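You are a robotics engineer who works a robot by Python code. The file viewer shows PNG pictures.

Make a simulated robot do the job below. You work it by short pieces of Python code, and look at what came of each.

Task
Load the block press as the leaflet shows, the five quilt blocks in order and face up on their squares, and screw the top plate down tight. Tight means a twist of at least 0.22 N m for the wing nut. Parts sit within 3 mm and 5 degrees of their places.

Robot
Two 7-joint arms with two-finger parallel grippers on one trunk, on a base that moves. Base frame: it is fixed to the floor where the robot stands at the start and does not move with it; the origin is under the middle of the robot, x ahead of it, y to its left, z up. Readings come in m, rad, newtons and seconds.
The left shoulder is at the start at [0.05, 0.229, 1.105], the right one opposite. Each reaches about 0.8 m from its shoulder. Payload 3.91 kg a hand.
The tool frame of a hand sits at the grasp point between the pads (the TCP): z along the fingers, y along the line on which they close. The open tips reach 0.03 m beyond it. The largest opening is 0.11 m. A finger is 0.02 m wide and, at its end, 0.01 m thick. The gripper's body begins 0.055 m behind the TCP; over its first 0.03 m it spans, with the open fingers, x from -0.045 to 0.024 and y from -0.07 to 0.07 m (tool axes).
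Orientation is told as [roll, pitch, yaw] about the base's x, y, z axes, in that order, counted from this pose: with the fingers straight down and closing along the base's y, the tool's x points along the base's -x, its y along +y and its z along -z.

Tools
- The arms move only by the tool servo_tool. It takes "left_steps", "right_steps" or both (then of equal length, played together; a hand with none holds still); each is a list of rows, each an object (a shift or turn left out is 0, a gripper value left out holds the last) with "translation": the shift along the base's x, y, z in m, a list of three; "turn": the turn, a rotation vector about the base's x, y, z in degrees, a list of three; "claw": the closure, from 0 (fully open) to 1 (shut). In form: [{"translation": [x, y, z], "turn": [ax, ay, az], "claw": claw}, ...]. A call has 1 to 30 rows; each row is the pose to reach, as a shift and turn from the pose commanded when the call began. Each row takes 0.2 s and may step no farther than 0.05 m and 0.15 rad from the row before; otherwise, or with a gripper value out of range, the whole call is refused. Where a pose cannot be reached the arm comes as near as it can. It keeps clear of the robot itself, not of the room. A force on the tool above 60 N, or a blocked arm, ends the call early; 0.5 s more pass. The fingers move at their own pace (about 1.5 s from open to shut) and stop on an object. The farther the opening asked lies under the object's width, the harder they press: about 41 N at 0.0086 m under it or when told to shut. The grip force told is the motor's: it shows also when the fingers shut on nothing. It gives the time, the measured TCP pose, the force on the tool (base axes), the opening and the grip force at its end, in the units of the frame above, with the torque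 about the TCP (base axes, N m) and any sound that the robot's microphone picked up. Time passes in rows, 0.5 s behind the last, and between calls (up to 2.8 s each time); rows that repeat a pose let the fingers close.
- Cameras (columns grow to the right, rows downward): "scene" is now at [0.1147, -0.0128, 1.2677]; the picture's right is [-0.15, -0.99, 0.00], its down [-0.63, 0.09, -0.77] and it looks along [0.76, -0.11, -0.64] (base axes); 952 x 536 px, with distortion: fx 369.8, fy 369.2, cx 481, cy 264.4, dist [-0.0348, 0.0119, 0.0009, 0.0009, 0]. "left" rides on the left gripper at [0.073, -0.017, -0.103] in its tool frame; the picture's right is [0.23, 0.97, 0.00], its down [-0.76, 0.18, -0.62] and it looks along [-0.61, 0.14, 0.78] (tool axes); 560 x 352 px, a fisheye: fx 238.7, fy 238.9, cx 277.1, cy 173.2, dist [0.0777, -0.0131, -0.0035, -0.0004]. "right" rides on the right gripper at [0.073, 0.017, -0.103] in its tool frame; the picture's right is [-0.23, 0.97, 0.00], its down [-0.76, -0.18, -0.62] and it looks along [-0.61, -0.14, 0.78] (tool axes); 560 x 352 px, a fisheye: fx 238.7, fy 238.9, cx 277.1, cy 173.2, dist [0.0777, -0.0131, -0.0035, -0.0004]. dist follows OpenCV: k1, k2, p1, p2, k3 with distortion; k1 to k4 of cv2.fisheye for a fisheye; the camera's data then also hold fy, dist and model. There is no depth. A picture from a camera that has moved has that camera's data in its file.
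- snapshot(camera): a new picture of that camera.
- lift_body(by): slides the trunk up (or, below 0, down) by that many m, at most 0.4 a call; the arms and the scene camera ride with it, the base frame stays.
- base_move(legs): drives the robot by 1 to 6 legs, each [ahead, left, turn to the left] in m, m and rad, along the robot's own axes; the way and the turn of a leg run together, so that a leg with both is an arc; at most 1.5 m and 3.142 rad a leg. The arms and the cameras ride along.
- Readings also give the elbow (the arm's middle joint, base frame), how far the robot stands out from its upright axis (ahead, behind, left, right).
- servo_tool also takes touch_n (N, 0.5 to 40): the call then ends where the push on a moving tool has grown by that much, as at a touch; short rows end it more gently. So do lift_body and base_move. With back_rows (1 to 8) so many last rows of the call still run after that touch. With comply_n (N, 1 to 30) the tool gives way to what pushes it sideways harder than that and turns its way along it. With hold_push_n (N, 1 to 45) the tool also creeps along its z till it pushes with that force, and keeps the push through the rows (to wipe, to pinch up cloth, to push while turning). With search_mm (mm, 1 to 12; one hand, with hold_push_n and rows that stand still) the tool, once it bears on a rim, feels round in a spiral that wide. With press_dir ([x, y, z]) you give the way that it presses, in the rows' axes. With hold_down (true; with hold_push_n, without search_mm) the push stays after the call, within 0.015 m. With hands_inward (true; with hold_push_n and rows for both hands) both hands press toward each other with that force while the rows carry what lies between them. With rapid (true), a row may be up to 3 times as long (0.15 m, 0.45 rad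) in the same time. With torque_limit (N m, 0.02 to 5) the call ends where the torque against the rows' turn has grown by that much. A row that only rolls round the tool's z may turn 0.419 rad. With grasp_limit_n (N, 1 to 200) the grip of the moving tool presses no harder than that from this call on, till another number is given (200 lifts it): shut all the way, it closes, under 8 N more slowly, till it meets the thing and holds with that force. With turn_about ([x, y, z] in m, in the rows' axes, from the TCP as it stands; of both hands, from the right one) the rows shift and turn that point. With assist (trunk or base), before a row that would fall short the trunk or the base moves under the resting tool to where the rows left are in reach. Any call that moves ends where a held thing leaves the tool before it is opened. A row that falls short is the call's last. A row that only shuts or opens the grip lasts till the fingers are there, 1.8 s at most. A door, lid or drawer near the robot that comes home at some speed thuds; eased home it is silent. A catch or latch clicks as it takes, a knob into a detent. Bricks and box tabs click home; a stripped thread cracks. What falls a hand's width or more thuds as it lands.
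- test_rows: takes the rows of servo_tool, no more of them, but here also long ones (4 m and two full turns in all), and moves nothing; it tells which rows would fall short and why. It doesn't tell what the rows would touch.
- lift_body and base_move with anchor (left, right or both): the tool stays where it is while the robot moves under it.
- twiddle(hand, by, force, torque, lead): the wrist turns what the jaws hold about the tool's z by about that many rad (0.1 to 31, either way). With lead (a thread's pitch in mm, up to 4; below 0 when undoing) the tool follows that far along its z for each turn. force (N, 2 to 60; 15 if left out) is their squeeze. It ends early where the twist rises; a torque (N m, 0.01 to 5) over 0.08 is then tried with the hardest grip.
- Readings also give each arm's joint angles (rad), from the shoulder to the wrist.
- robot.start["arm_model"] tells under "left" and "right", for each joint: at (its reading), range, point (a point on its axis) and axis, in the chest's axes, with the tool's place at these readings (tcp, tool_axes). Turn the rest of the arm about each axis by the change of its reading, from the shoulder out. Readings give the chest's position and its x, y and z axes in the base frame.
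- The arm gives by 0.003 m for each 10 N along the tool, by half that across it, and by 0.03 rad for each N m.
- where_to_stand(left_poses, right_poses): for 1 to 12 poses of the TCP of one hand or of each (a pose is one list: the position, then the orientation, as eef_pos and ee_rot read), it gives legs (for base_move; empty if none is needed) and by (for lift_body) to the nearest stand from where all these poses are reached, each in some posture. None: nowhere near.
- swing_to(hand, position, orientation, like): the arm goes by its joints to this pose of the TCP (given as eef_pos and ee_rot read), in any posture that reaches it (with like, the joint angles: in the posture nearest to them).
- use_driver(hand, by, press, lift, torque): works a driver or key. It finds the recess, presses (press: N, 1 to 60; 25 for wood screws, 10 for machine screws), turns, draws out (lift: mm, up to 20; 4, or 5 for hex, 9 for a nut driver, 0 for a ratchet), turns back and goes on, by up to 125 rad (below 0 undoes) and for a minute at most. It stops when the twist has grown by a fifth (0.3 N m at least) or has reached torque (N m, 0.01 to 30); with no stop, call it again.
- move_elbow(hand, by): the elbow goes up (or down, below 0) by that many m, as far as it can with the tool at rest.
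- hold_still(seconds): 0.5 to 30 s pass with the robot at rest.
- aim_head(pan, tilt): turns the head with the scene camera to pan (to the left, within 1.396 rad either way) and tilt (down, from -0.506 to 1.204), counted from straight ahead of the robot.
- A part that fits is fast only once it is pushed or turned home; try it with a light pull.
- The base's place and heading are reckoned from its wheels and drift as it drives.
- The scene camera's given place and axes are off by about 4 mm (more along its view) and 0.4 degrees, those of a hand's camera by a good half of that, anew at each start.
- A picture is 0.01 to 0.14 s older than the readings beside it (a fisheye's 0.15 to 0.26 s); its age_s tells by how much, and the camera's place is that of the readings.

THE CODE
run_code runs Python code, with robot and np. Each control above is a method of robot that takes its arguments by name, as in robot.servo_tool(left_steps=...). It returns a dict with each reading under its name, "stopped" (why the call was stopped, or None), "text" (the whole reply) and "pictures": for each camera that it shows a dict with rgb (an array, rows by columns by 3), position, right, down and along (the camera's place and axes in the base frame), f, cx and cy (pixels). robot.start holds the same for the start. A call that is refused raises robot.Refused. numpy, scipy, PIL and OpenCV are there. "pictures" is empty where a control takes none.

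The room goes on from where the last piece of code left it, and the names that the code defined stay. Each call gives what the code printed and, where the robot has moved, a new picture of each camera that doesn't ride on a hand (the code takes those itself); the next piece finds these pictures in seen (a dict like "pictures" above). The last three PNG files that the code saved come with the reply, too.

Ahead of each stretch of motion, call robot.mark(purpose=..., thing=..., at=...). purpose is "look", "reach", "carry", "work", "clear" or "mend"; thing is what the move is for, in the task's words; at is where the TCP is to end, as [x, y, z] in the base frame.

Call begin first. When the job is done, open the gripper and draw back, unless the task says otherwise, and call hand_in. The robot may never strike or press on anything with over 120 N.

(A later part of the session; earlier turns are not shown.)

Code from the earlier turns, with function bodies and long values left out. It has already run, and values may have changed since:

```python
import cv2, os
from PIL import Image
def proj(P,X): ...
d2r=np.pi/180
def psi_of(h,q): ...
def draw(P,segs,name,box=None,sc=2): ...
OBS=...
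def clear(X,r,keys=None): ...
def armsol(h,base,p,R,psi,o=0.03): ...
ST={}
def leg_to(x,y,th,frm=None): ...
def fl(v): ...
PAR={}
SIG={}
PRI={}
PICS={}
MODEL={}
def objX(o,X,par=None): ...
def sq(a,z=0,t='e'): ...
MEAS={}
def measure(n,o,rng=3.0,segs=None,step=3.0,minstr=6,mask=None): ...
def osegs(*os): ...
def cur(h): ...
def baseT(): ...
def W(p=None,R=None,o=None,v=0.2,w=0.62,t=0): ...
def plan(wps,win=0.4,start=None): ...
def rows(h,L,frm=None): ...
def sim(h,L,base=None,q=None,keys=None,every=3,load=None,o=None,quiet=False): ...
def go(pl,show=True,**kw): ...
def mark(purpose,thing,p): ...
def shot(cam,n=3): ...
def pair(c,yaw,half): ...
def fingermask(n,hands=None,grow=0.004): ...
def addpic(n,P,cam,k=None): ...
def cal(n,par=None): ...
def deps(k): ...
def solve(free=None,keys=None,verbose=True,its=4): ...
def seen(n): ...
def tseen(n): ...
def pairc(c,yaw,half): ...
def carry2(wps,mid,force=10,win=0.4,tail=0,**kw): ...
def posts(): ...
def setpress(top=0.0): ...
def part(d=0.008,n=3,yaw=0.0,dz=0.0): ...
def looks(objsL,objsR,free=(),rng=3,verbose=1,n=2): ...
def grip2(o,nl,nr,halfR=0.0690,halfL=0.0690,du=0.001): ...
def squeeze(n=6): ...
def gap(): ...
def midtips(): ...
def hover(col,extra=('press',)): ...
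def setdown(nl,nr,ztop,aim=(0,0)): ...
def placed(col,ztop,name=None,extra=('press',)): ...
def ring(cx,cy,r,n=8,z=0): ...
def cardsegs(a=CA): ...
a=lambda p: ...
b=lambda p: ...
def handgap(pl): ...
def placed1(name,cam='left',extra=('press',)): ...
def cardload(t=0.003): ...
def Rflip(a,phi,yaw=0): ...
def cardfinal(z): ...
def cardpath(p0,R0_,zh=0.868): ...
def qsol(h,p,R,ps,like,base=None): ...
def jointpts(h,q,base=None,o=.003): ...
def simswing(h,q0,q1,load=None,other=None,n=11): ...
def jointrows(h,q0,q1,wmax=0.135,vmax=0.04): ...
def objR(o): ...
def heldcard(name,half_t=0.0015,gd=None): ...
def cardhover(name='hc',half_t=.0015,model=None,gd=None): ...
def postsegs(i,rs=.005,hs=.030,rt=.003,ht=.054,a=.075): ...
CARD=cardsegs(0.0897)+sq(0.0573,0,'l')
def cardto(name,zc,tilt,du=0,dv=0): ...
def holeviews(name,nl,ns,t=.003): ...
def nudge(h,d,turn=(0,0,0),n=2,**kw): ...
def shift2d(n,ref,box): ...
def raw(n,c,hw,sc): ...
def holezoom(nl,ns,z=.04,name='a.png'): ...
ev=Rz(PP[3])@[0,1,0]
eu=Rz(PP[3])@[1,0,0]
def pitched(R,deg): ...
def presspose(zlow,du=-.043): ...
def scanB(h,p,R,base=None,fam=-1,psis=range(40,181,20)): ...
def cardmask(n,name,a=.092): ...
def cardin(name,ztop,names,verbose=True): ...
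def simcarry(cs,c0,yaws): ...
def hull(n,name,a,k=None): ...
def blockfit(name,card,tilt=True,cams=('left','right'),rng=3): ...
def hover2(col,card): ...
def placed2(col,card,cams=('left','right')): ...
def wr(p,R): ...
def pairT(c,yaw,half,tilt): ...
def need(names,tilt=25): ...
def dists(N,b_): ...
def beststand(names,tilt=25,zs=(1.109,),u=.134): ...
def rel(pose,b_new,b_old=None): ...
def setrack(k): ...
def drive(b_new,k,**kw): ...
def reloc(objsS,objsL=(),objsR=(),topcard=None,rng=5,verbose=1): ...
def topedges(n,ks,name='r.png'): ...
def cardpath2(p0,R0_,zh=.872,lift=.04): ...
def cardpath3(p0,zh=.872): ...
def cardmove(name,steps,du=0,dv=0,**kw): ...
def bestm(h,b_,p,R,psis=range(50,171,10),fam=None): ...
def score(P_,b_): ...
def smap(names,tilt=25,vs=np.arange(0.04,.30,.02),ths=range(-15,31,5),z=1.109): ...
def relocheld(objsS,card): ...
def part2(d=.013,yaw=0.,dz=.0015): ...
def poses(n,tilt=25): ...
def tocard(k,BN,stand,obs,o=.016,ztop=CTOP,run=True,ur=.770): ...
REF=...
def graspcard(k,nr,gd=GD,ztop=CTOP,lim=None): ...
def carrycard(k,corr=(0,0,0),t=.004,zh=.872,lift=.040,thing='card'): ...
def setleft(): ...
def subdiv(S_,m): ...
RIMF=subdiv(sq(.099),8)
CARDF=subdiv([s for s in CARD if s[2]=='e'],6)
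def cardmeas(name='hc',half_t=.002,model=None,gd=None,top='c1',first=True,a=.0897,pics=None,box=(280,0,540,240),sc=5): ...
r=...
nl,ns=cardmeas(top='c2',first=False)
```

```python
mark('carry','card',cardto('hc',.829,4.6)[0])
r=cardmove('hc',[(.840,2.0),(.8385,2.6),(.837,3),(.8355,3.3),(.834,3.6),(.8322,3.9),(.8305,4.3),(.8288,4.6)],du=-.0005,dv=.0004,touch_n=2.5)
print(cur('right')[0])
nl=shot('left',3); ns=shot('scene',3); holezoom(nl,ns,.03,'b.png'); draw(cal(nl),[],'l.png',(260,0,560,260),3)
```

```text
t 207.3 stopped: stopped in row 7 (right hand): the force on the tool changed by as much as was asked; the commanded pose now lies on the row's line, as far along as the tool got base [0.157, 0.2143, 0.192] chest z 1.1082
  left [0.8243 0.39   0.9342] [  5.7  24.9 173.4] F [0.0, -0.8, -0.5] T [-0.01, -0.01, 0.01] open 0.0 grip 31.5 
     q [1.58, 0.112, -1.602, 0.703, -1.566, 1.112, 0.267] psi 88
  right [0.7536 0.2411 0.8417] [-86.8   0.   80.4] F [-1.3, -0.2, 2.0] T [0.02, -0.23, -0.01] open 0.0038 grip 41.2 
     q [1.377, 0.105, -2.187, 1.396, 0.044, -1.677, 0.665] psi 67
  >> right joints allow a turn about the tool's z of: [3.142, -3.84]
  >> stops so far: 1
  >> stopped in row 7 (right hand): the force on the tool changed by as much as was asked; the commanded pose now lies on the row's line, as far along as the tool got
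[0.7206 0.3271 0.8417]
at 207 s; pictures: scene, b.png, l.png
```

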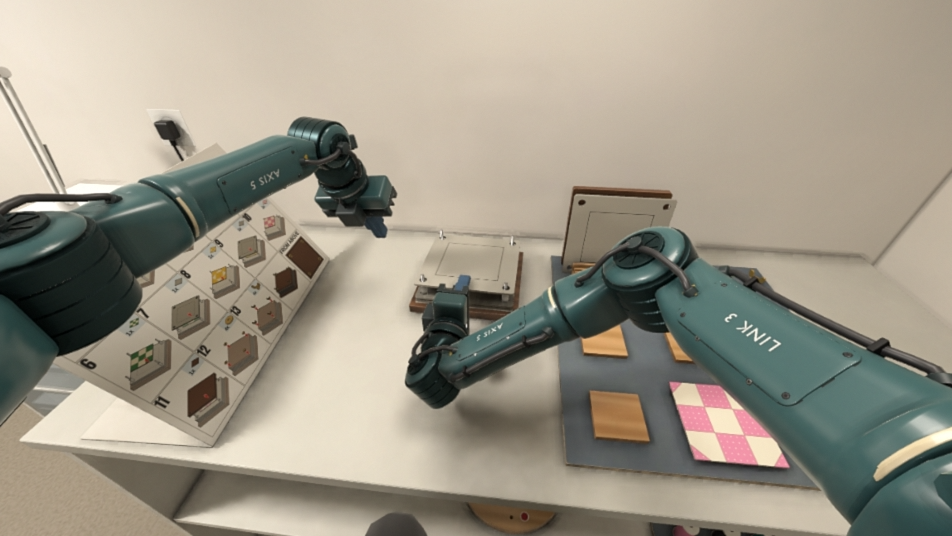

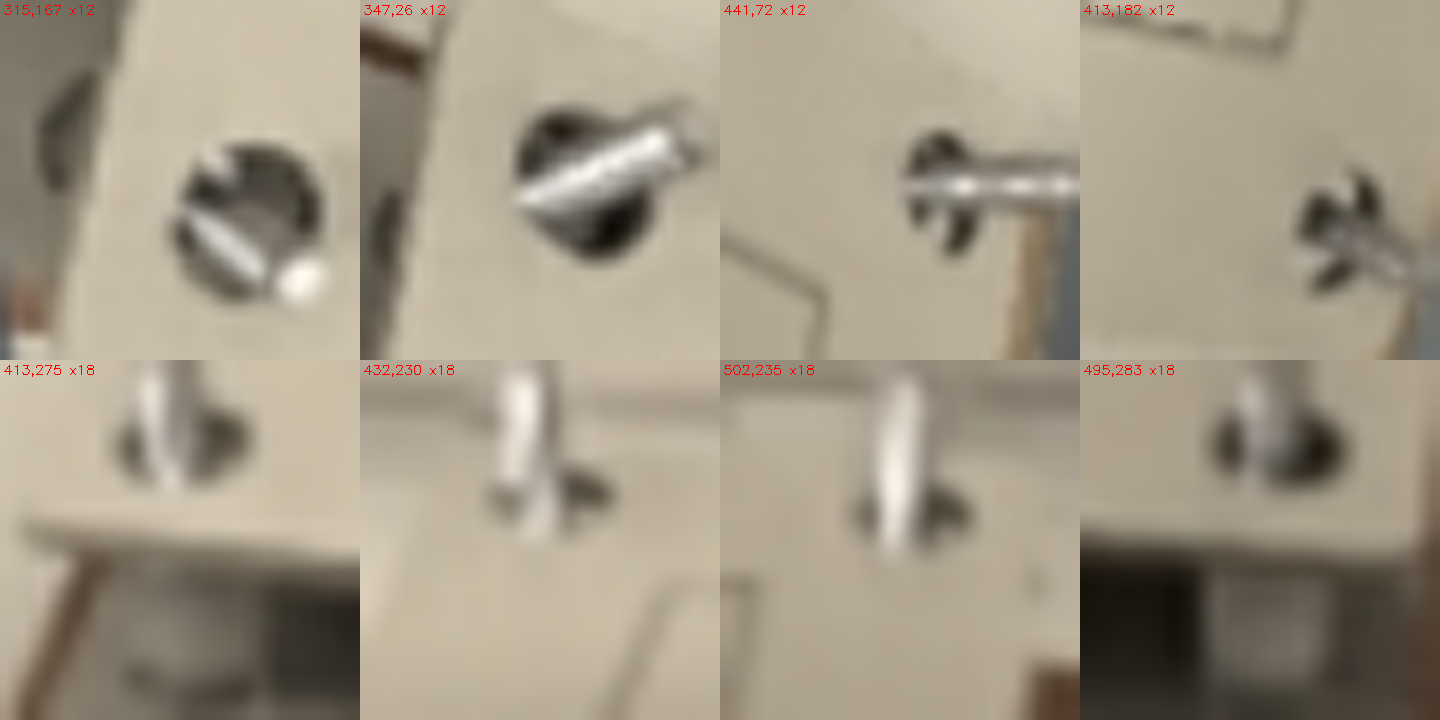

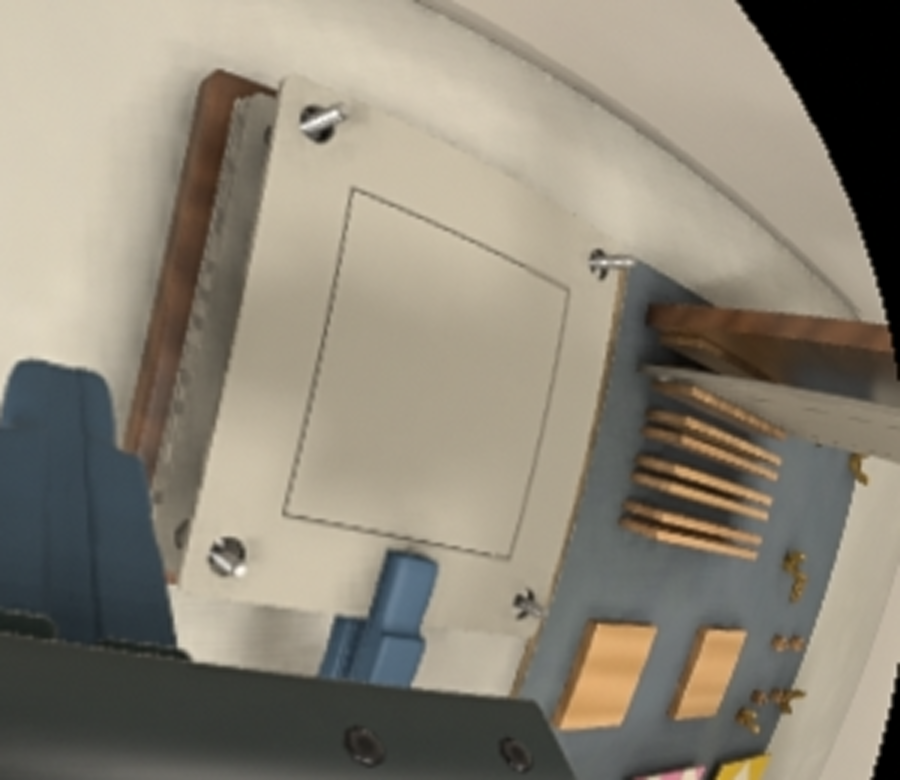

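```python
p,R=cur('right'); d=eu*.0011+ev*.0004
L=[(p+d*.6+[0,0,.0008],R,None),(p+d+[0,0,.0006],R,None)]+[(p+d+[0,0,dz],pitched(R,dt),None) for dz,dt in ((-.0005,.1),(-.0018,.3),(-.003,.6),(-.0042,.9),(-.0052,1.1))]
r=go({'right':L},touch_n=3); print(cur('right')[0])
nl=shot('left',3); ns=shot('scene',3); holezoom(nl,ns,.03,'b.png')
```

```text
t 209.3 stopped: stopped in row 7 (right hand): the force on the tool changed by as much as was asked; the commanded pose now lies on the row's line, as far along as the tool got base [0.157, 0.2143, 0.192] chest z 1.1082
  left [0.8244 0.39   0.9342] [  5.6  24.9 173.4] F [0.0, 0.2, 0.6] T [-0.01, 0.01, -0.01] open 0.0 grip 32.0 
     q [1.58, 0.112, -1.602, 0.703, -1.566, 1.114, 0.267] psi 88
  right [0.7552 0.2408 0.8399] [-87.2   0.   80.4] F [-0.8, -0.2, 1.4] T [-0.03, -0.24, 0.01] open 0.0038 grip 40.9 
     q [1.372, 0.105, -2.185, 1.389, 0.033, -1.677, 0.667] psi 67
  >> right joints allow a turn about the tool's z of: [3.142, -3.84]
  >> stops so far: 1
  >> stopped in row 7 (right hand): the force on the tool changed by as much as was asked; the commanded pose now lies on the row's line, as far along as the tool got
[0.7222 0.327  0.8399]
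at 209 s; pictures: scene, b.png
```

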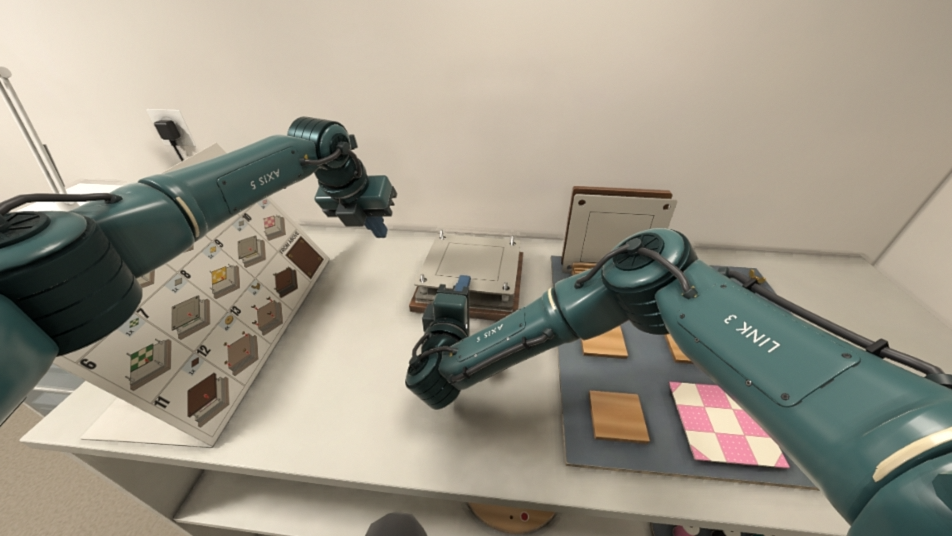

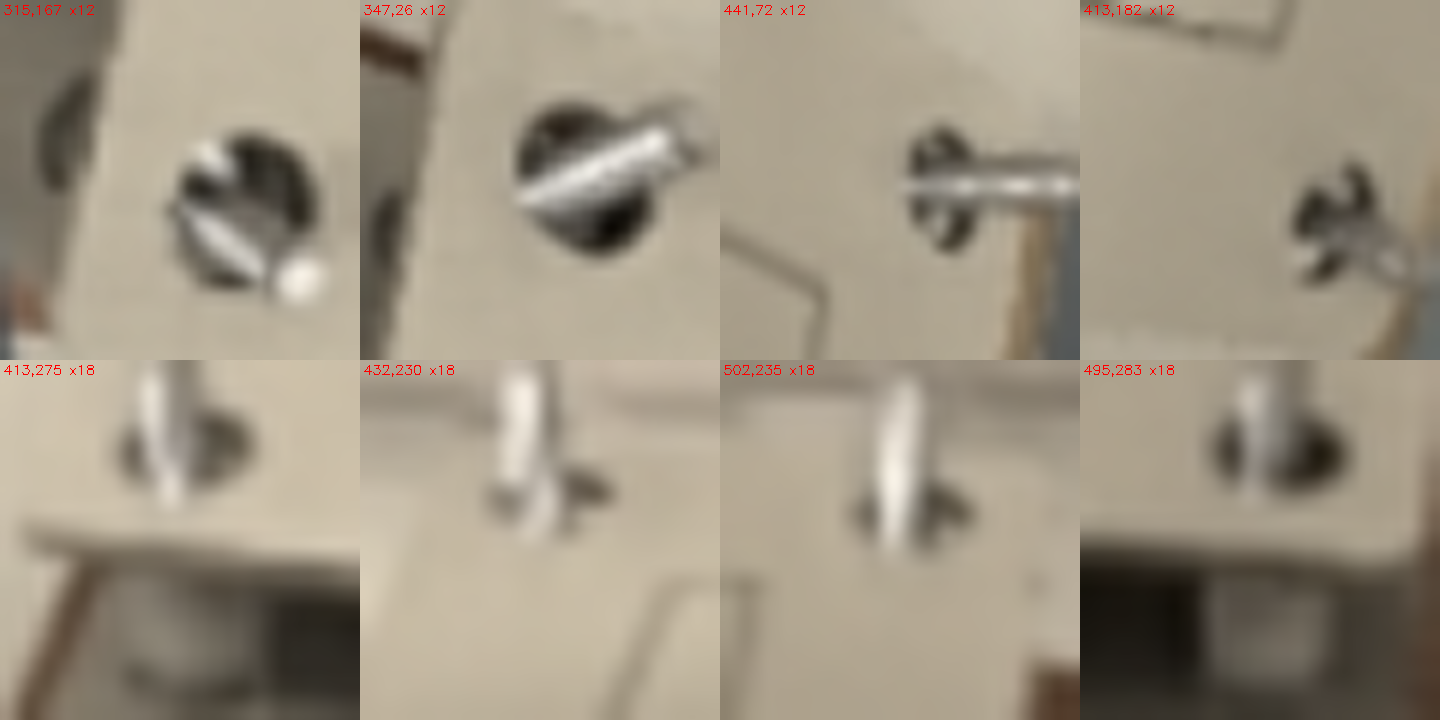

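```python
p,R=cur('right'); d=ev*.0011
L=[(p+[0,0,.0015],pitched(R,-.35),None),(p+d+[0,0,.0018],pitched(R,-.35),None),(p+d+[0,0,.0012],pitched(R,-.25),None)]+[(p+d+[0,0,dz],pitched(R,dt),None) for dz,dt in ((.0,.0),(-.001,.3),(-.002,.6),(-.003,1.0),(-.004,1.3))]
r=go({'right':L},touch_n=3.5); print(cur('right')[0])
nl=shot('left',3); ns=shot('scene',3); holezoom(nl,ns,.03,'b.png')
```

```text
t 211.3 stopped: None base [0.157, 0.2143, 0.192] chest z 1.1082
  left [0.8243 0.39   0.9344] [  5.6  24.9 173.4] F [1.1, -0.4, 0.3] T [-0.01, -0.02, -0.03] open 0.0 grip 31.5 
     q [1.58, 0.112, -1.602, 0.703, -1.566, 1.114, 0.267] psi 88
  right [0.7545 0.2396 0.8376] [-85.7  -0.1  80.7] F [-2.2, -1.0, -0.3] T [0.08, -0.1, 0.13] open 0.0038 grip 41.1 
     q [1.365, 0.108, -2.175, 1.388, 0.042, -1.655, 0.661] psi 68
  >> right joints allow a turn about the tool's z of: [3.142, -3.84]
  >> stops so far: 1
[0.7217 0.3257 0.8376]
at 211 s; pictures: scene, b.png
```

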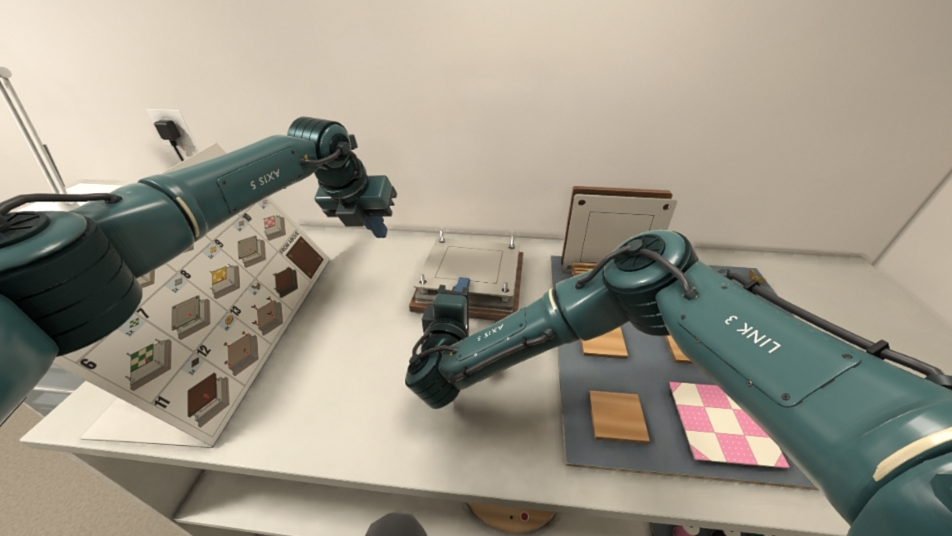

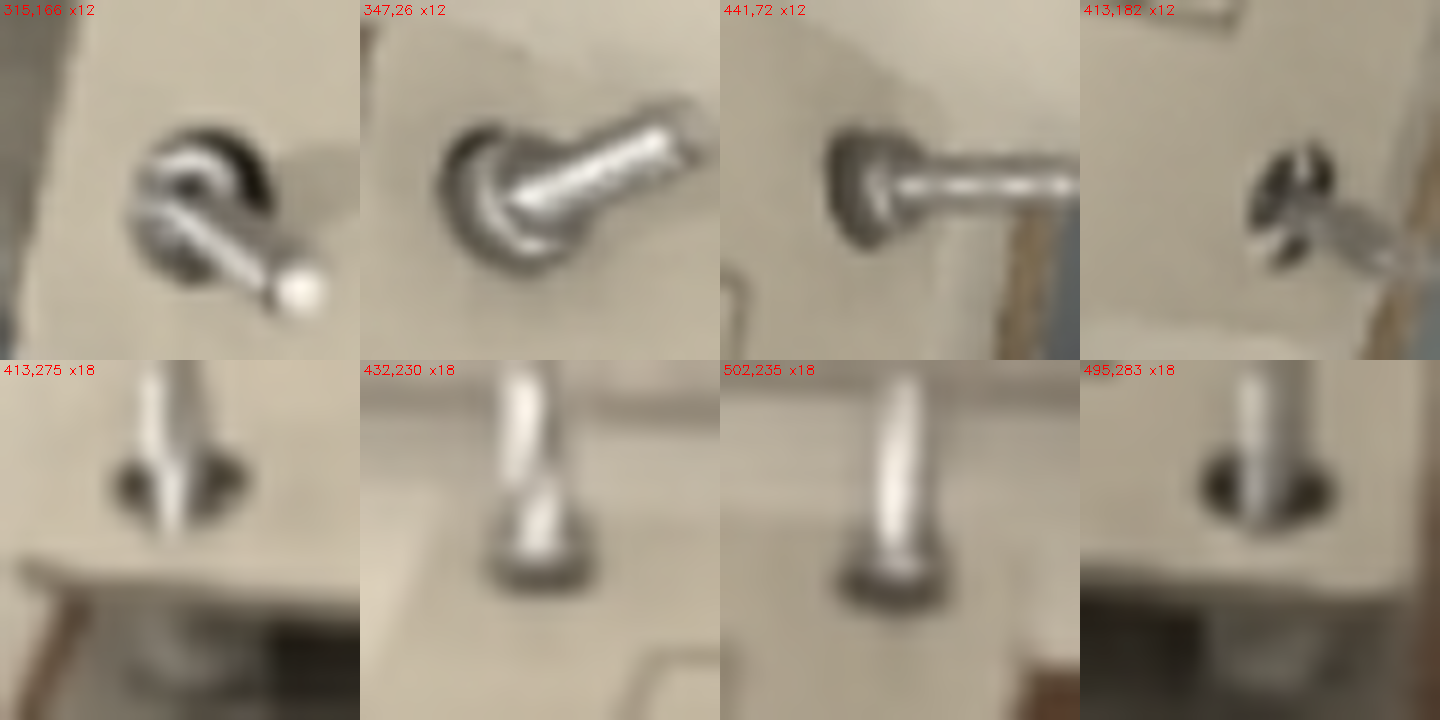

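```python
p,R=cur('right')
mark('clear','card',p-eu*.042+[0,0,.004])
p1=p-eu*.0008-[0,0,.0008]
L=[(p1,R,o) for o in (.008,.015,.021)]+plan({'right':[W(p-eu*.042+[0,0,.003],R,v=.07)]},start={'right':(p1,R)})['right']
go({'right':L})
nl=shot('left',3); ns=shot('scene',3)
for n in (nl,ns):
    e=PAR['e_'+REF[PICS[n]['cam']]]; PAR['e_'+n][:]=e; PRI['e_'+n][:]=e; SIG['e_'+n][:]=[.0005]*3+[.001]*3
cardin('c3',.8187,[nl,ns]); draw(cal(nl),osegs('c3','rim'),'b.png',(280,0,540,240),4)
```

```text
t 213.4 stopped: None base [0.157, 0.2143, 0.192] chest z 1.1082
  left [0.8244 0.39   0.9342] [  5.6  24.9 173.4] F [-0.1, 0.2, -0.2] T [0.02, 0.01, 0.01] open 0.0 grip 31.6 
     q [1.58, 0.112, -1.602, 0.703, -1.566, 1.114, 0.267] psi 88
  right [0.7133 0.2491 0.8397] [-85.4  -0.1  80.2] F [0.2, -0.8, -0.4] T [-0.02, -0.03, -0.01] open 0.0208 grip 0.2 
     q [1.351, 0.099, -2.157, 1.506, 0.038, -1.794, 0.651] psi 72
  >> right joints allow a turn about the tool's z of: [3.142, -4.014]
  >> stops so far: 1
c3 [ 0.8136  0.3238  0.8178 -0.0405  1.0001 -0.0006 -0.0002] +- [0.0002 0.0002 0.0005 0.0023]
e_L130 [ 0.0006  0.0001  0.0014  0.0012 -0.001  -0.0014] +- [0.0003 0.0003 0.0004 0.0009]
e_S131 [ 0.0002  0.     -0.0002  0.0004 -0.0002 -0.    ] +- [0.0005 0.0004 0.0005 0.0008]
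{}
c3 top z 0.8178 tilt deg [-0.04 -0.01]
at 213 s; pictures: scene, b.png
```

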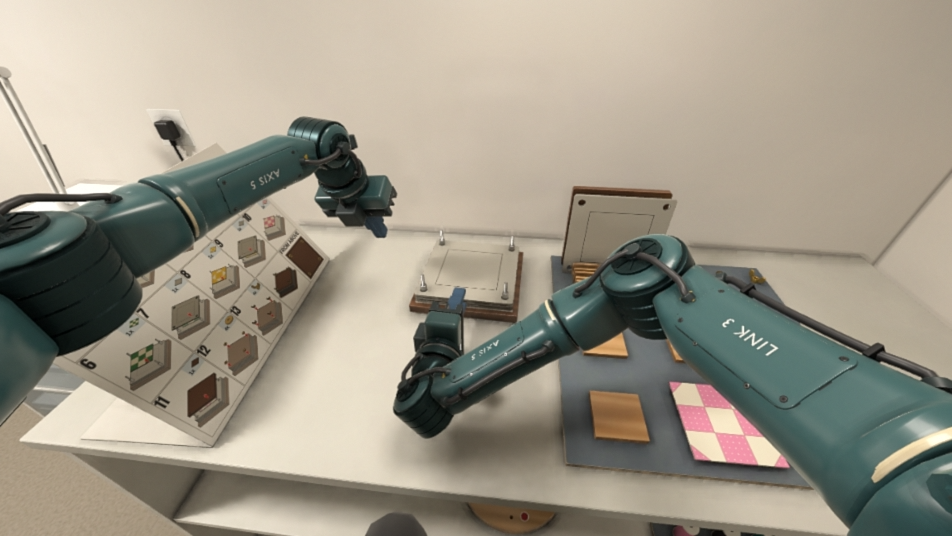

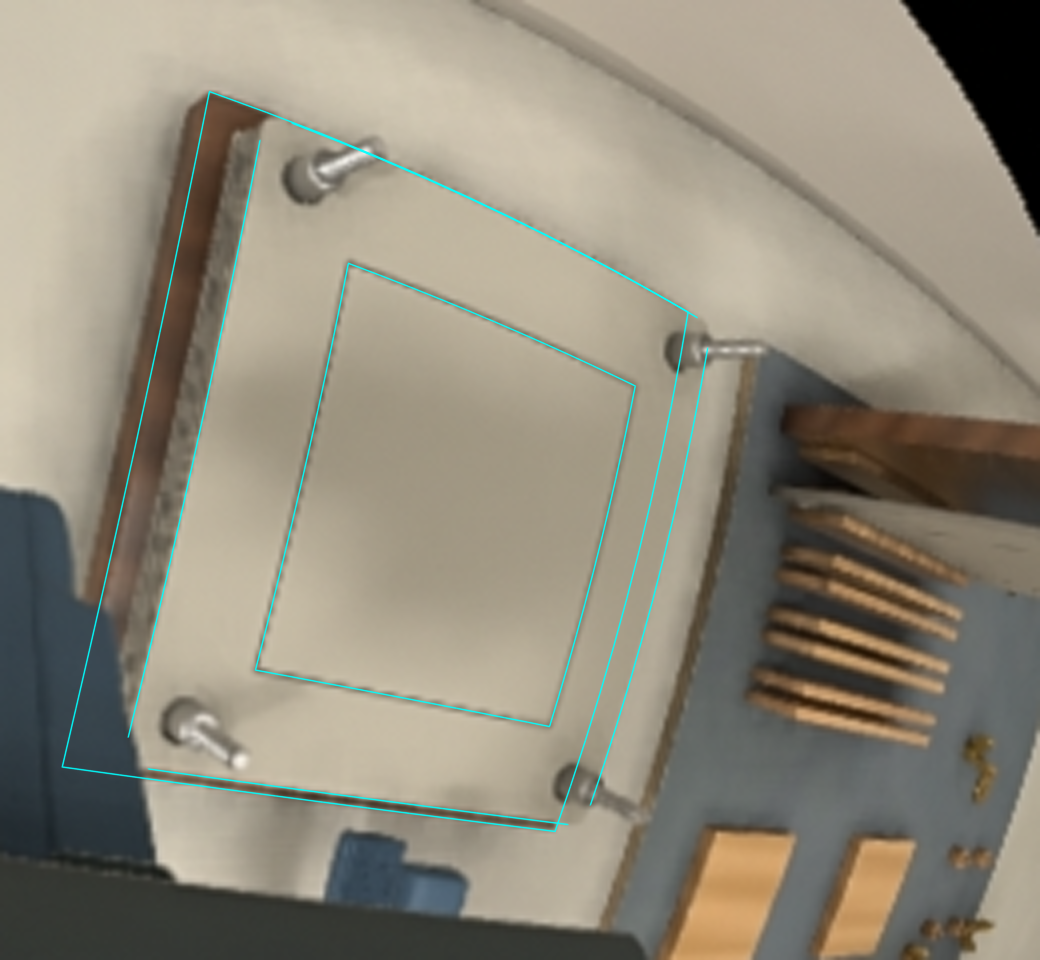

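```python
for k in ('lhand','lfing'): OBS.pop(k,None)
setpress(.021)
def toblock(col,BN,stand,top,run=True,mids=None):
    g=pair(PAR[col][:3]+[0,0,.024],PAR[col][3],.0705); gr=rel(g['right'],BN); gl=rel(g['left'],BN); print(gr[0],gl[0])
    p,R=cur('right'); pL=cur('left')[0]
    pl=plan({'right':[W([0.645,0.265,0.88],Rflip(66,68),o=0,w=.7),W(gr[0]+[-.0,0.03,.025],gr[1],w=.7),W(*gr,v=.12)],
             'left':[W(pL+[-.015,-.02,0]),W(gl[0]+[0.035,0.075,.055],gl[1]),W(*gl,v=.2)]})
    q=sim('right',pl['right'],quiet=True); sim('left',pl['left'],quiet=True); print(handgap(pl))
    ps=psi_of('right',q); r_=armsol('right',BN,*g['right'],ps,0); print('psi',np.degrees(ps).round(),clear(*r_[1],['rwall']))
    tx=robot.test_rows(**{h+'_steps':rows(h,pl[h]) for h in pl})['text']; print(tx)
    if run and 'every row' in tx and min(handgap(pl))>.02:
        mark('reach',col+' block',g['right'][0]); r=go(pl,show=False)
        ps=psi_of('right',ST['right_joint angles']); c=clear(*armsol('right',BN,*g['right'],ps,0)[1],['rwall'])['rwall']; print('psi',np.degrees(ps),c)
        if not r['stopped'] and c>.035:
            drive(BN,stand); return g
toblock('yellow',(.134,.055,-4*d2r,1.109),6,'c3',run=False)
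scanB('right',*pair(PAR['yellow'][:3],0,.0705)['right'],base=(.134,.055,-4*d2r,1.109))
print(bestm('left',(.134,.055,-4*d2r,1.109),*pair(PAR['yellow'][:3]-[0,0,.004],0,.0694)['left']))
```

```text
[0.6185 0.0549 0.8486] [0.5648 0.1903 0.8486]
right 17 rows; margin 0.21 dmax 0.466 {'leaf': (0.246, 0), 'rack': (0.201, 8), 'wall': (0.281, 0), 'rwall': (0.284, 16), 'table': (0.008, 0), 'press': (0.013, 0), 'post0': (0.049, 2), 'post1': (0.069, 0), 'post2': (0.188, 0), 'post3': (0.185, 0), 'rails': (0.121, 10)}
left 17 rows; margin 0.18 dmax 0.586 {'leaf': (0.132, 6), 'rack': (0.249, 10), 'wall': (0.172, 0), 'rwall': (0.715, 16), 'table': (0.032, 16), 'press': (0.073, 7), 'post0': (0.096, 10), 'post1': (0.046, 6), 'post2': (0.133, 0), 'post3': (0.213, 7), 'rails': (0.192, 16)}
[0.151, 0.159, 0.165, 0.173, 0.173, 0.164, 0.151, 0.136, 0.12, 0.104, 0.09, 0.081, 0.076, 0.068, 0.055, 0.045, 0.042]
psi 87.0 {'rwall': 0.047559454432155646}
every row is in reach
  psi 40 d 0.322 [-0.8   2.28  0.11  2.16  0.81 -0.4   1.56] m 0.29 elbow [ 0.31 -0.42  1.24] {'table': 0.161, 'rack': 0.437}
  psi 60 d 0.322 [-0.95  1.98  0.41  2.16  0.99 -0.64  1.17] m 0.20 elbow [ 0.27 -0.47  1.17] {'table': 0.161, 'rack': 0.437}
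  psi 80 d 0.322 [ 1.41  1.37 -1.81  2.16  1.01 -0.91  0.93] m 0.35 elbow [ 0.23 -0.48  1.09] {'table': 0.161, 'rack': 0.437}
  psi 100 d 0.322 [ 0.3   1.23 -0.56  2.16  0.96 -1.17  0.73] m 0.35 elbow [ 0.2  -0.47  1.01] {'table': 0.161, 'rack': 0.437}
  psi 120 d 0.322 [ 0.07  0.95 -0.17  2.16  0.85 -1.42  0.53] m 0.35 elbow [ 0.18 -0.43  0.93] {'table': 0.145, 'rack': 0.437}
  psi 140 d 0.322 [ 0.04  0.65  0.02  2.16  0.71 -1.64  0.31] m 0.35 elbow [ 0.18 -0.37  0.86] {'table': 0.122, 'rack': 0.437}
  psi 160 d 0.322 [ 0.07  0.35  0.18  2.16  0.51 -1.82  0.05] m 0.19 elbow [ 0.2  -0.29  0.82] {'table': 0.102, 'rack': 0.437}
  psi 180 d 0.322 [ 0.15  0.05  0.34  2.16  0.26 -1.93 -0.25] m 0.07 elbow [ 0.23 -0.2   0.81] {'table': 0.085, 'rack': 0.437}
(np.float64(0.1905916938424036), np.float64(0.48576486115465484), 110, array([ 1.1512, -0.2108, -1.5578,  1.436 , -2.4351,  1.5876,  1.7108]))
at 213 s; pictures: scene
```

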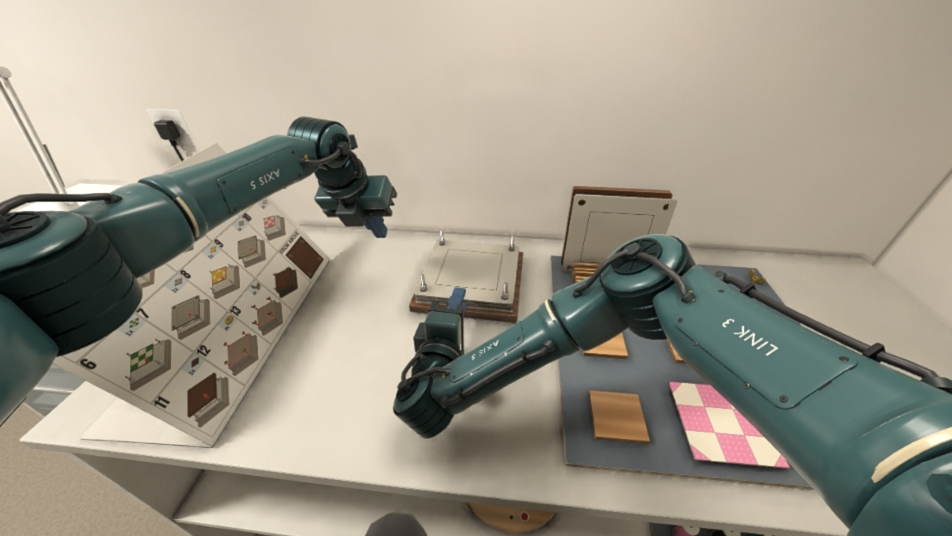

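```python
def wallview(n,v=-.59,res=.003):
    P=cal(n); us=np.arange(1.0,-.7,-res); zs=np.arange(1.6,0,-res); Z,U=np.meshgrid(zs,us,indexing='ij'); X=np.c_[U.ravel(),np.full(U.size,v),Z.ravel()]
    uv=proj(P,X).reshape(*U.shape,2).astype(np.float32); ok=(((X-P['position'])@P['along'])>.02).reshape(U.shape)
    im=np.clip(cv2.remap(P['rgb'],uv[...,0],uv[...,1],cv2.INTER_LINEAR),0,255).astype(np.uint8)*ok[...,None].astype(np.uint8)
    for u in np.arange(-.6,1,.2): cv2.putText(im,'%.1f'%u,(int((1-u)/res)-12,14),0,.45,(255,0,0),1)
    for z in np.arange(.2,1.6,.2): cv2.putText(im,'%.1f'%z,(2,int((1.6-z)/res)+4),0,.45,(255,0,0),1)
    return im
ims=[wallview(n) for n in ('R0','R2','R89','R118','S0','S98')]
Image.fromarray(np.vstack([np.hstack(ims[:3]),np.hstack(ims[3:])])).save('a.png')
```

```text
at 213 s; pictures: a.png
```

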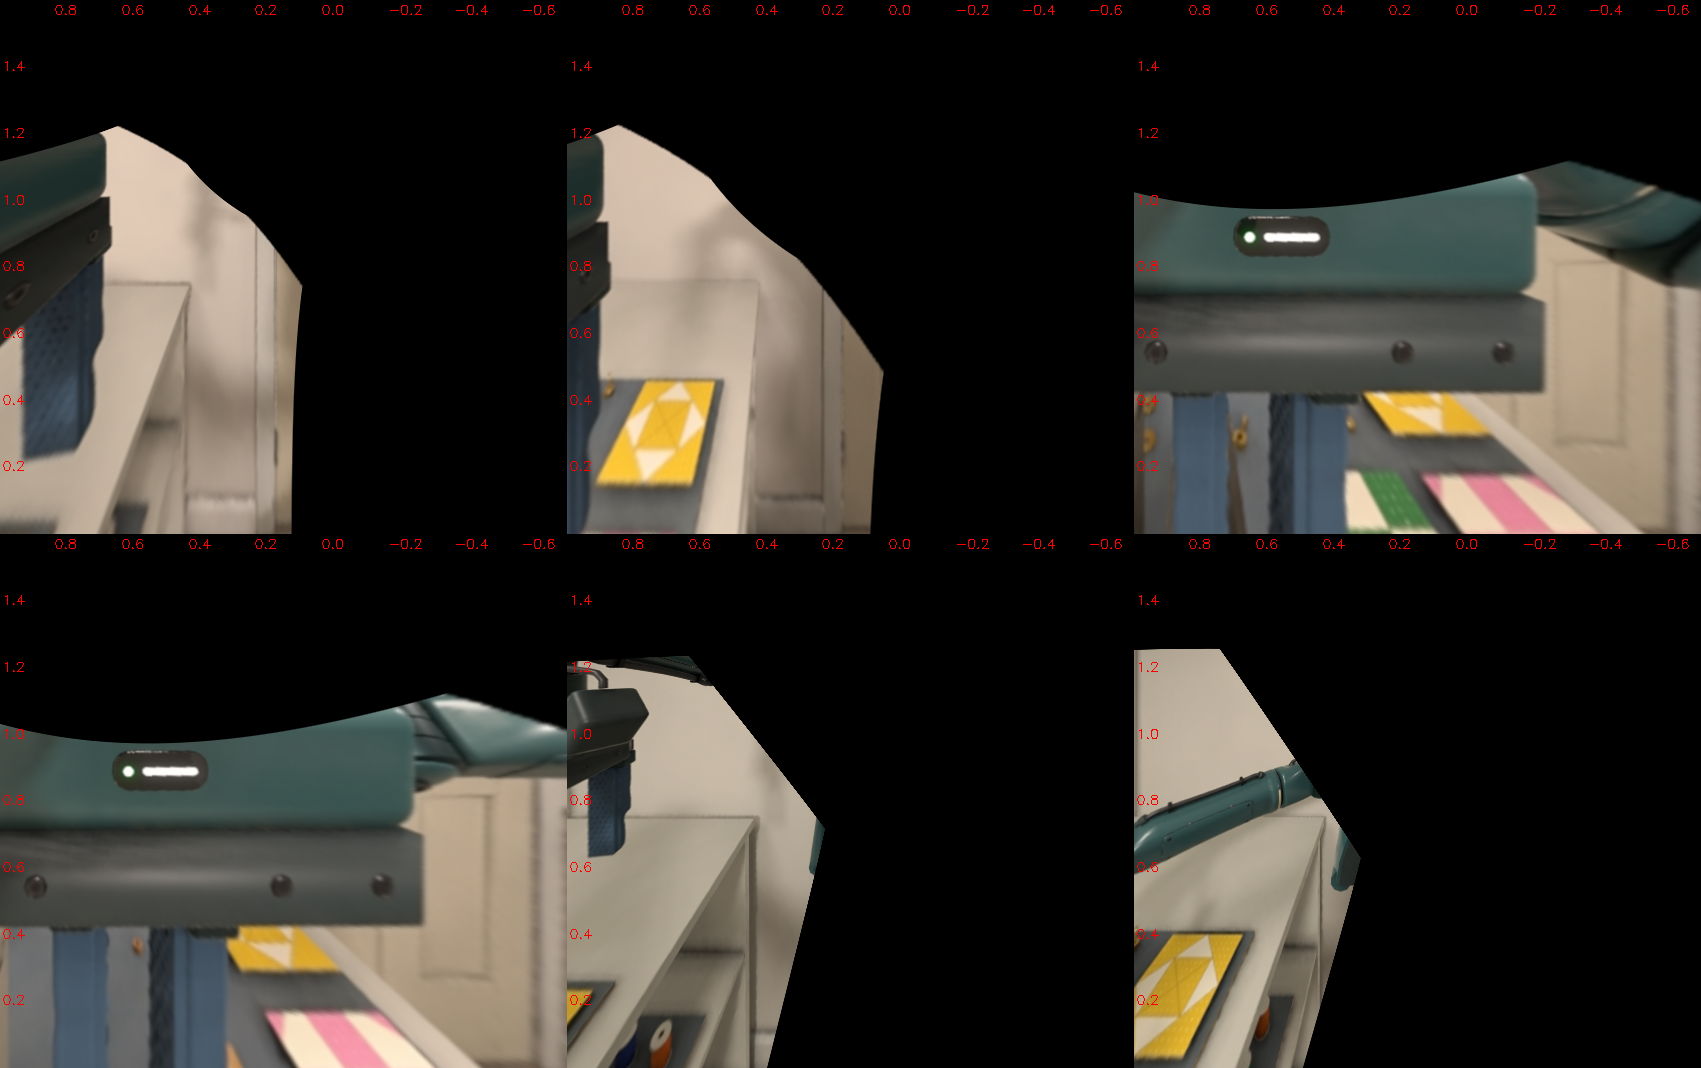

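```python
BN=(.134,.085,-8*d2r,1.109)
print(bestm('left',BN,*pair(PAR['yellow'][:3]-[0,0,.004],0,.0694)['left']))
g=toblock('yellow',BN,6,'c3')
if g:
    ns,nl,nr=reloc(['c3'],['yellow','pink'],['yellow','pink'],'c3')
    for h,m in (('left',nl),('right',nr)): print(h,'seen',tseen(m)[0],'read',cur(h)[0],g[h][0])
```

```text
(np.float64(0.16653294112513273), np.float64(0.49927006318942957), 110, array([ 1.1584, -0.2349, -1.546 ,  1.3614, -2.4327,  1.5865,  1.7325]))
[0.6421 0.0623 0.8486] [0.5791 0.1937 0.8486]
right 17 rows; margin 0.21 dmax 0.466 {'leaf': (0.246, 0), 'rack': (0.189, 9), 'wall': (0.281, 0), 'rwall': (0.294, 16), 'table': (0.008, 0), 'press': (0.013, 0), 'post0': (0.05, 2), 'post1': (0.069, 0), 'post2': (0.188, 0), 'post3': (0.185, 0), 'rails': (0.1, 16)}
left 17 rows; margin 0.15 dmax 0.586 {'leaf': (0.139, 6), 'rack': (0.24, 10), 'wall': (0.172, 0), 'rwall': (0.712, 16), 'table': (0.032, 16), 'press': (0.073, 8), 'post0': (0.089, 11), 'post1': (0.045, 6), 'post2': (0.133, 0), 'post3': (0.21, 8), 'rails': (0.181, 16)}
[0.151, 0.159, 0.164, 0.172, 0.173, 0.163, 0.15, 0.134, 0.118, 0.101, 0.087, 0.077, 0.072, 0.064, 0.053, 0.045, 0.042]
psi 87.0 {'rwall': 0.07525734321727412}
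every row is in reach
psi 84.63951971788988 0.0748214368112004
leg [-0.0097 -0.1466 -0.449 ]
t 221.7 stopped: stopped in leg 1: the robot was blocked (the scanner: something stands in the base's way); the commanded pose is now the measured one base [0.1611, 0.1524, 0.024] chest z 1.111
  left [0.5832 0.0018 0.847 ] [   5.7   25.1 -168.4] F [0.1, -0.5, 0.2] T [0.02, 0.02, 0.0] open 0.0 grip 31.5 
     q [1.543, -0.26, -1.84, 1.407, -2.016, 1.353, 1.934] psi 79
  right [ 0.6046 -0.1467  0.8488] [  5.3 -25.    7.2] F [0.8, -0.5, -0.8] T [0.02, -0.01, 0.0] open 0.0 grip 31.9 
     q [1.283, 1.347, -1.569, 2.098, 1.138, -0.969, 0.745] psi 85
  >> stops so far: 2
  >> stopped in leg 1: the robot was blocked (the scanner: something stands in the base's way); the commanded pose is now the measured one
base T [0.1413 0.1716 0.1436 1.111 ]
st6 [-0.0013 -0.0006  0.0057] +- [0.0008 0.001  0.0015]
e_S132 [ 0.0002  0.     -0.0002 -0.0005 -0.0002  0.0004] +- [0.0007 0.0006 0.0006 0.0013]
e_L133 [-0.0001  0.0004 -0.0002  0.002   0.0003 -0.0006] +- [0.0007 0.0007 0.0006 0.0015]
e_R134 [-0.0004 -0.0005 -0.0008 -0.0007 -0.0014  0.0002] +- [0.0007 0.0007 0.0002 0.0011]
{'R134/pink': (68, 0.56)}
base T [0.14   0.1711 0.1471 1.111 ]
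left seen [0.5791 0.0697 0.848 ] read [0.5785 0.0706 0.847 ] [ 0.5248 -0.137   0.8486]
right seen [ 0.6166 -0.0732  0.8484] read [ 0.6176 -0.0743  0.8488] [ 0.5246 -0.2828  0.8486]
at 222 s; pictures: scene, a.png, l.png, r.png
```

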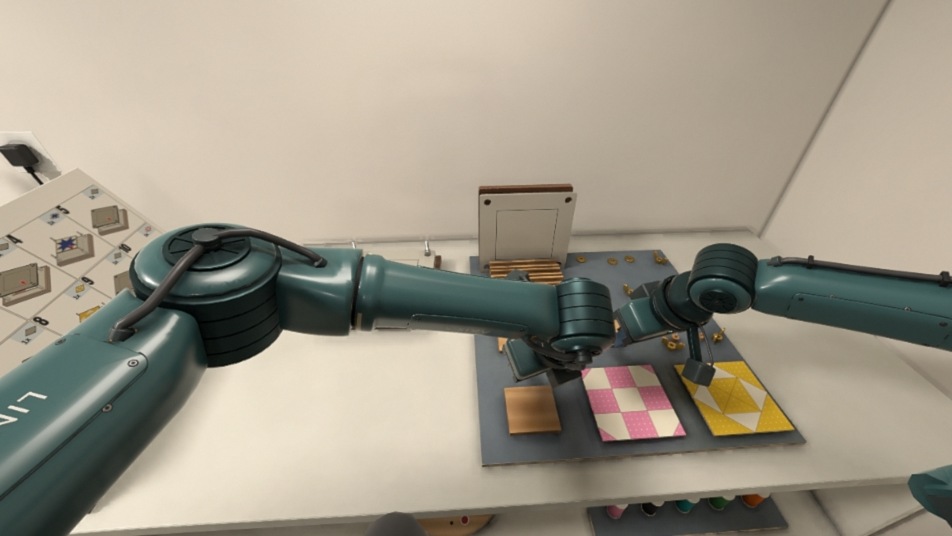

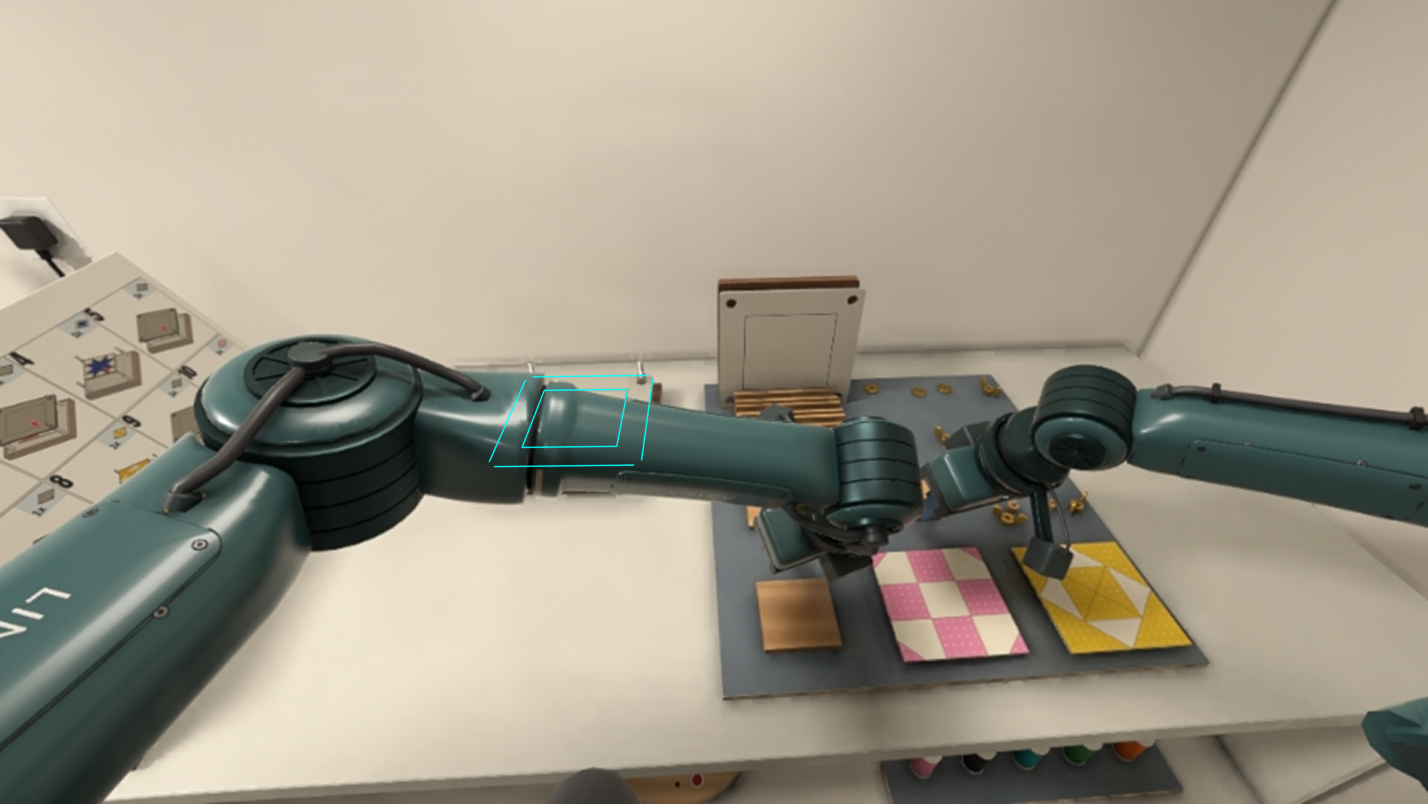

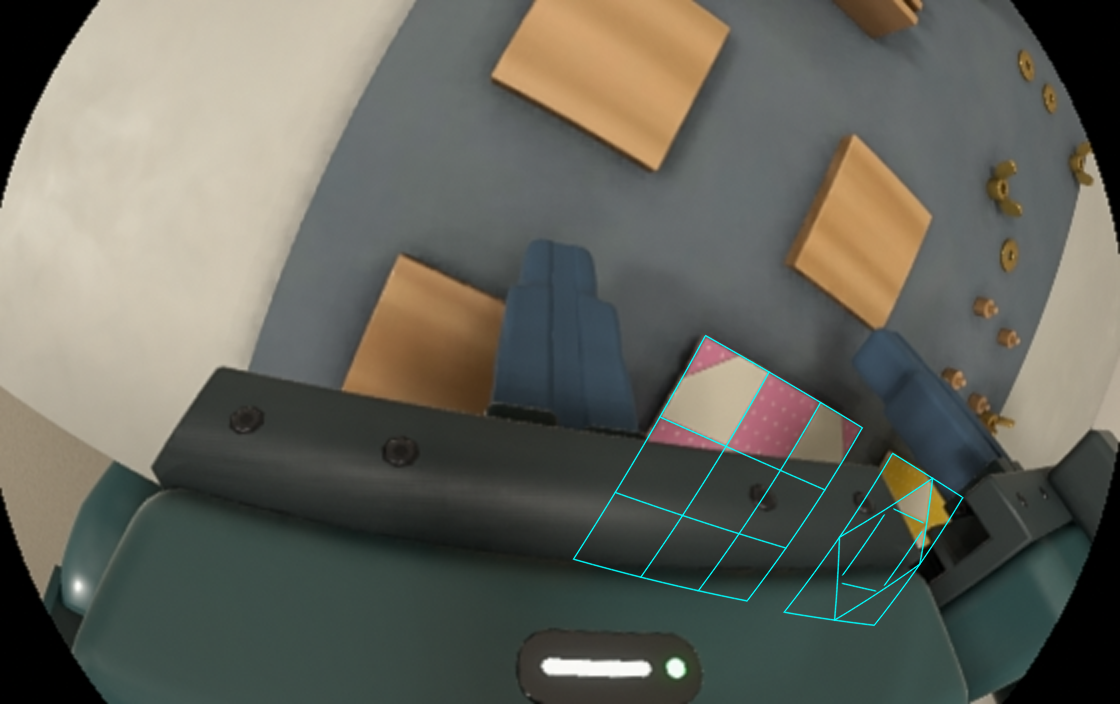

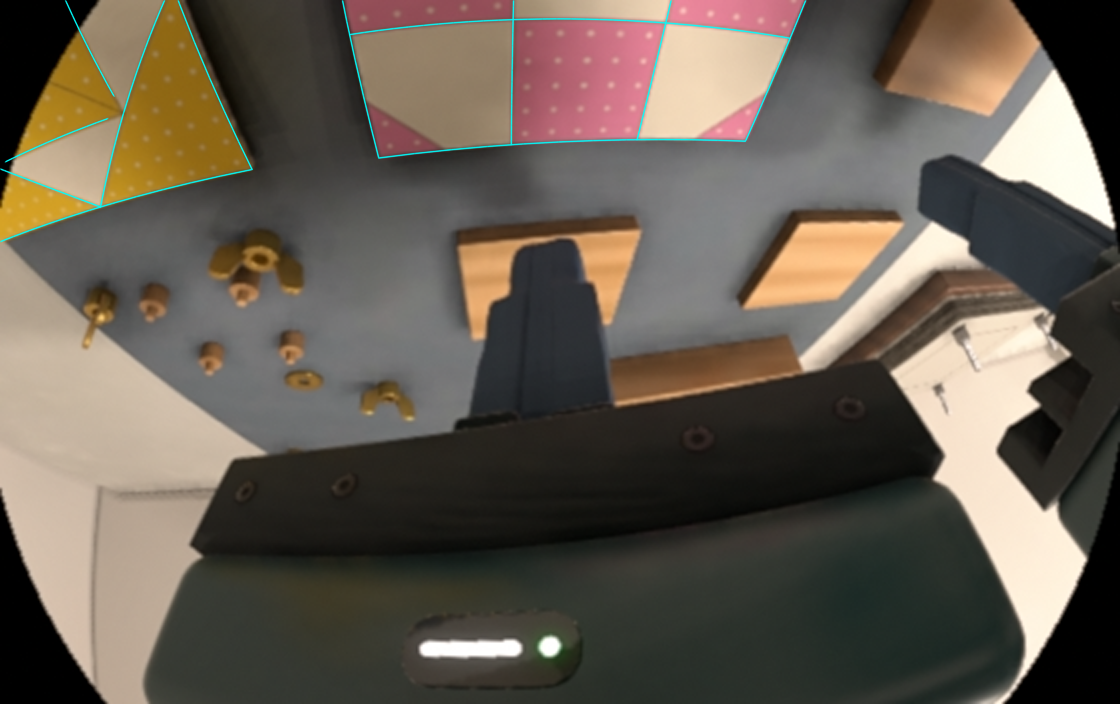

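```python
def arcmax(b_new,b0=None):
    b0=b0 or baseT(); lg=leg_to(b_new[0],b_new[1],b_new[2],frm=b0[:3]); s=np.linspace(0,1,41); th=b0[2]+lg[2]*s
    return (b0[0]+np.r_[0,np.cumsum((lg[0]*np.cos(th)-lg[1]*np.sin(th))[1:]/40)]).max()
BN=(.122,.085,-8*d2r,1.109); print(arcmax(BN))
mark('reach','yellow block',g['right'][0])
r=drive(BN,7)
if not r['stopped']:
    ns,nl,nr=reloc(['c3'],['yellow','pink'],['yellow','pink'],'c3')
    for h,m in (('left',nl),('right',nr)): print(h,'seen',tseen(m)[0],'read',cur(h)[0],g[h][0])
```

```text
0.14004983163822207
leg [-0.0196 -0.0844 -0.2845]
t 223.2 stopped: None base [0.1347, 0.0712, -0.263] chest z 1.1117
  left [ 0.4935 -0.192   0.8483] [  5.7  25.1 175. ] F [0.3, -0.2, -0.7] T [0.0, 0.0, 0.0] open 0.0 grip 31.9 
     q [1.543, -0.26, -1.84, 1.407, -2.016, 1.354, 1.934] psi 79
  right [ 0.473  -0.3405  0.8478] [  5.3 -24.9  -9.4] F [-0.1, -0.1, 0.8] T [-0.03, 0.01, -0.02] open 0.0 grip 31.6 
     q [1.283, 1.347, -1.569, 2.098, 1.14, -0.969, 0.745] psi 85
  >> stops so far: 2
base T [ 0.1221  0.0875 -0.1426  1.1117]
st7 [-0.0012 -0.0002 -0.0001] +- [0.0007 0.0009 0.0014]
e_S135 [ 0.0008  0.0001  0.0006  0.0002 -0.0025 -0.0003] +- [0.0006 0.0006 0.0006 0.0012]
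e_L136 [-0.0006  0.0003  0.0001  0.0002  0.0001  0.0032] +- [0.0007 0.0007 0.0001 0.0012]
e_R137 [-0.001  -0.0004  0.0006 -0.0012 -0.0005 -0.0011] +- [0.0007 0.0007 0.0003 0.001 ]
{'S135/c3': (29, 0.6), 'L136/pink': (160, 0.46)}
base T [ 0.1217  0.0879 -0.1483  1.1117]
left seen [ 0.5121 -0.1348  0.8491] read [ 0.5111 -0.1344  0.8483] [ 0.5248 -0.137   0.8486]
right seen [ 0.5059 -0.2841  0.8486] read [ 0.5078 -0.2843  0.8478] [ 0.5246 -0.2828  0.8486]
at 223 s; pictures: scene, a.png, l.png, r.png
```

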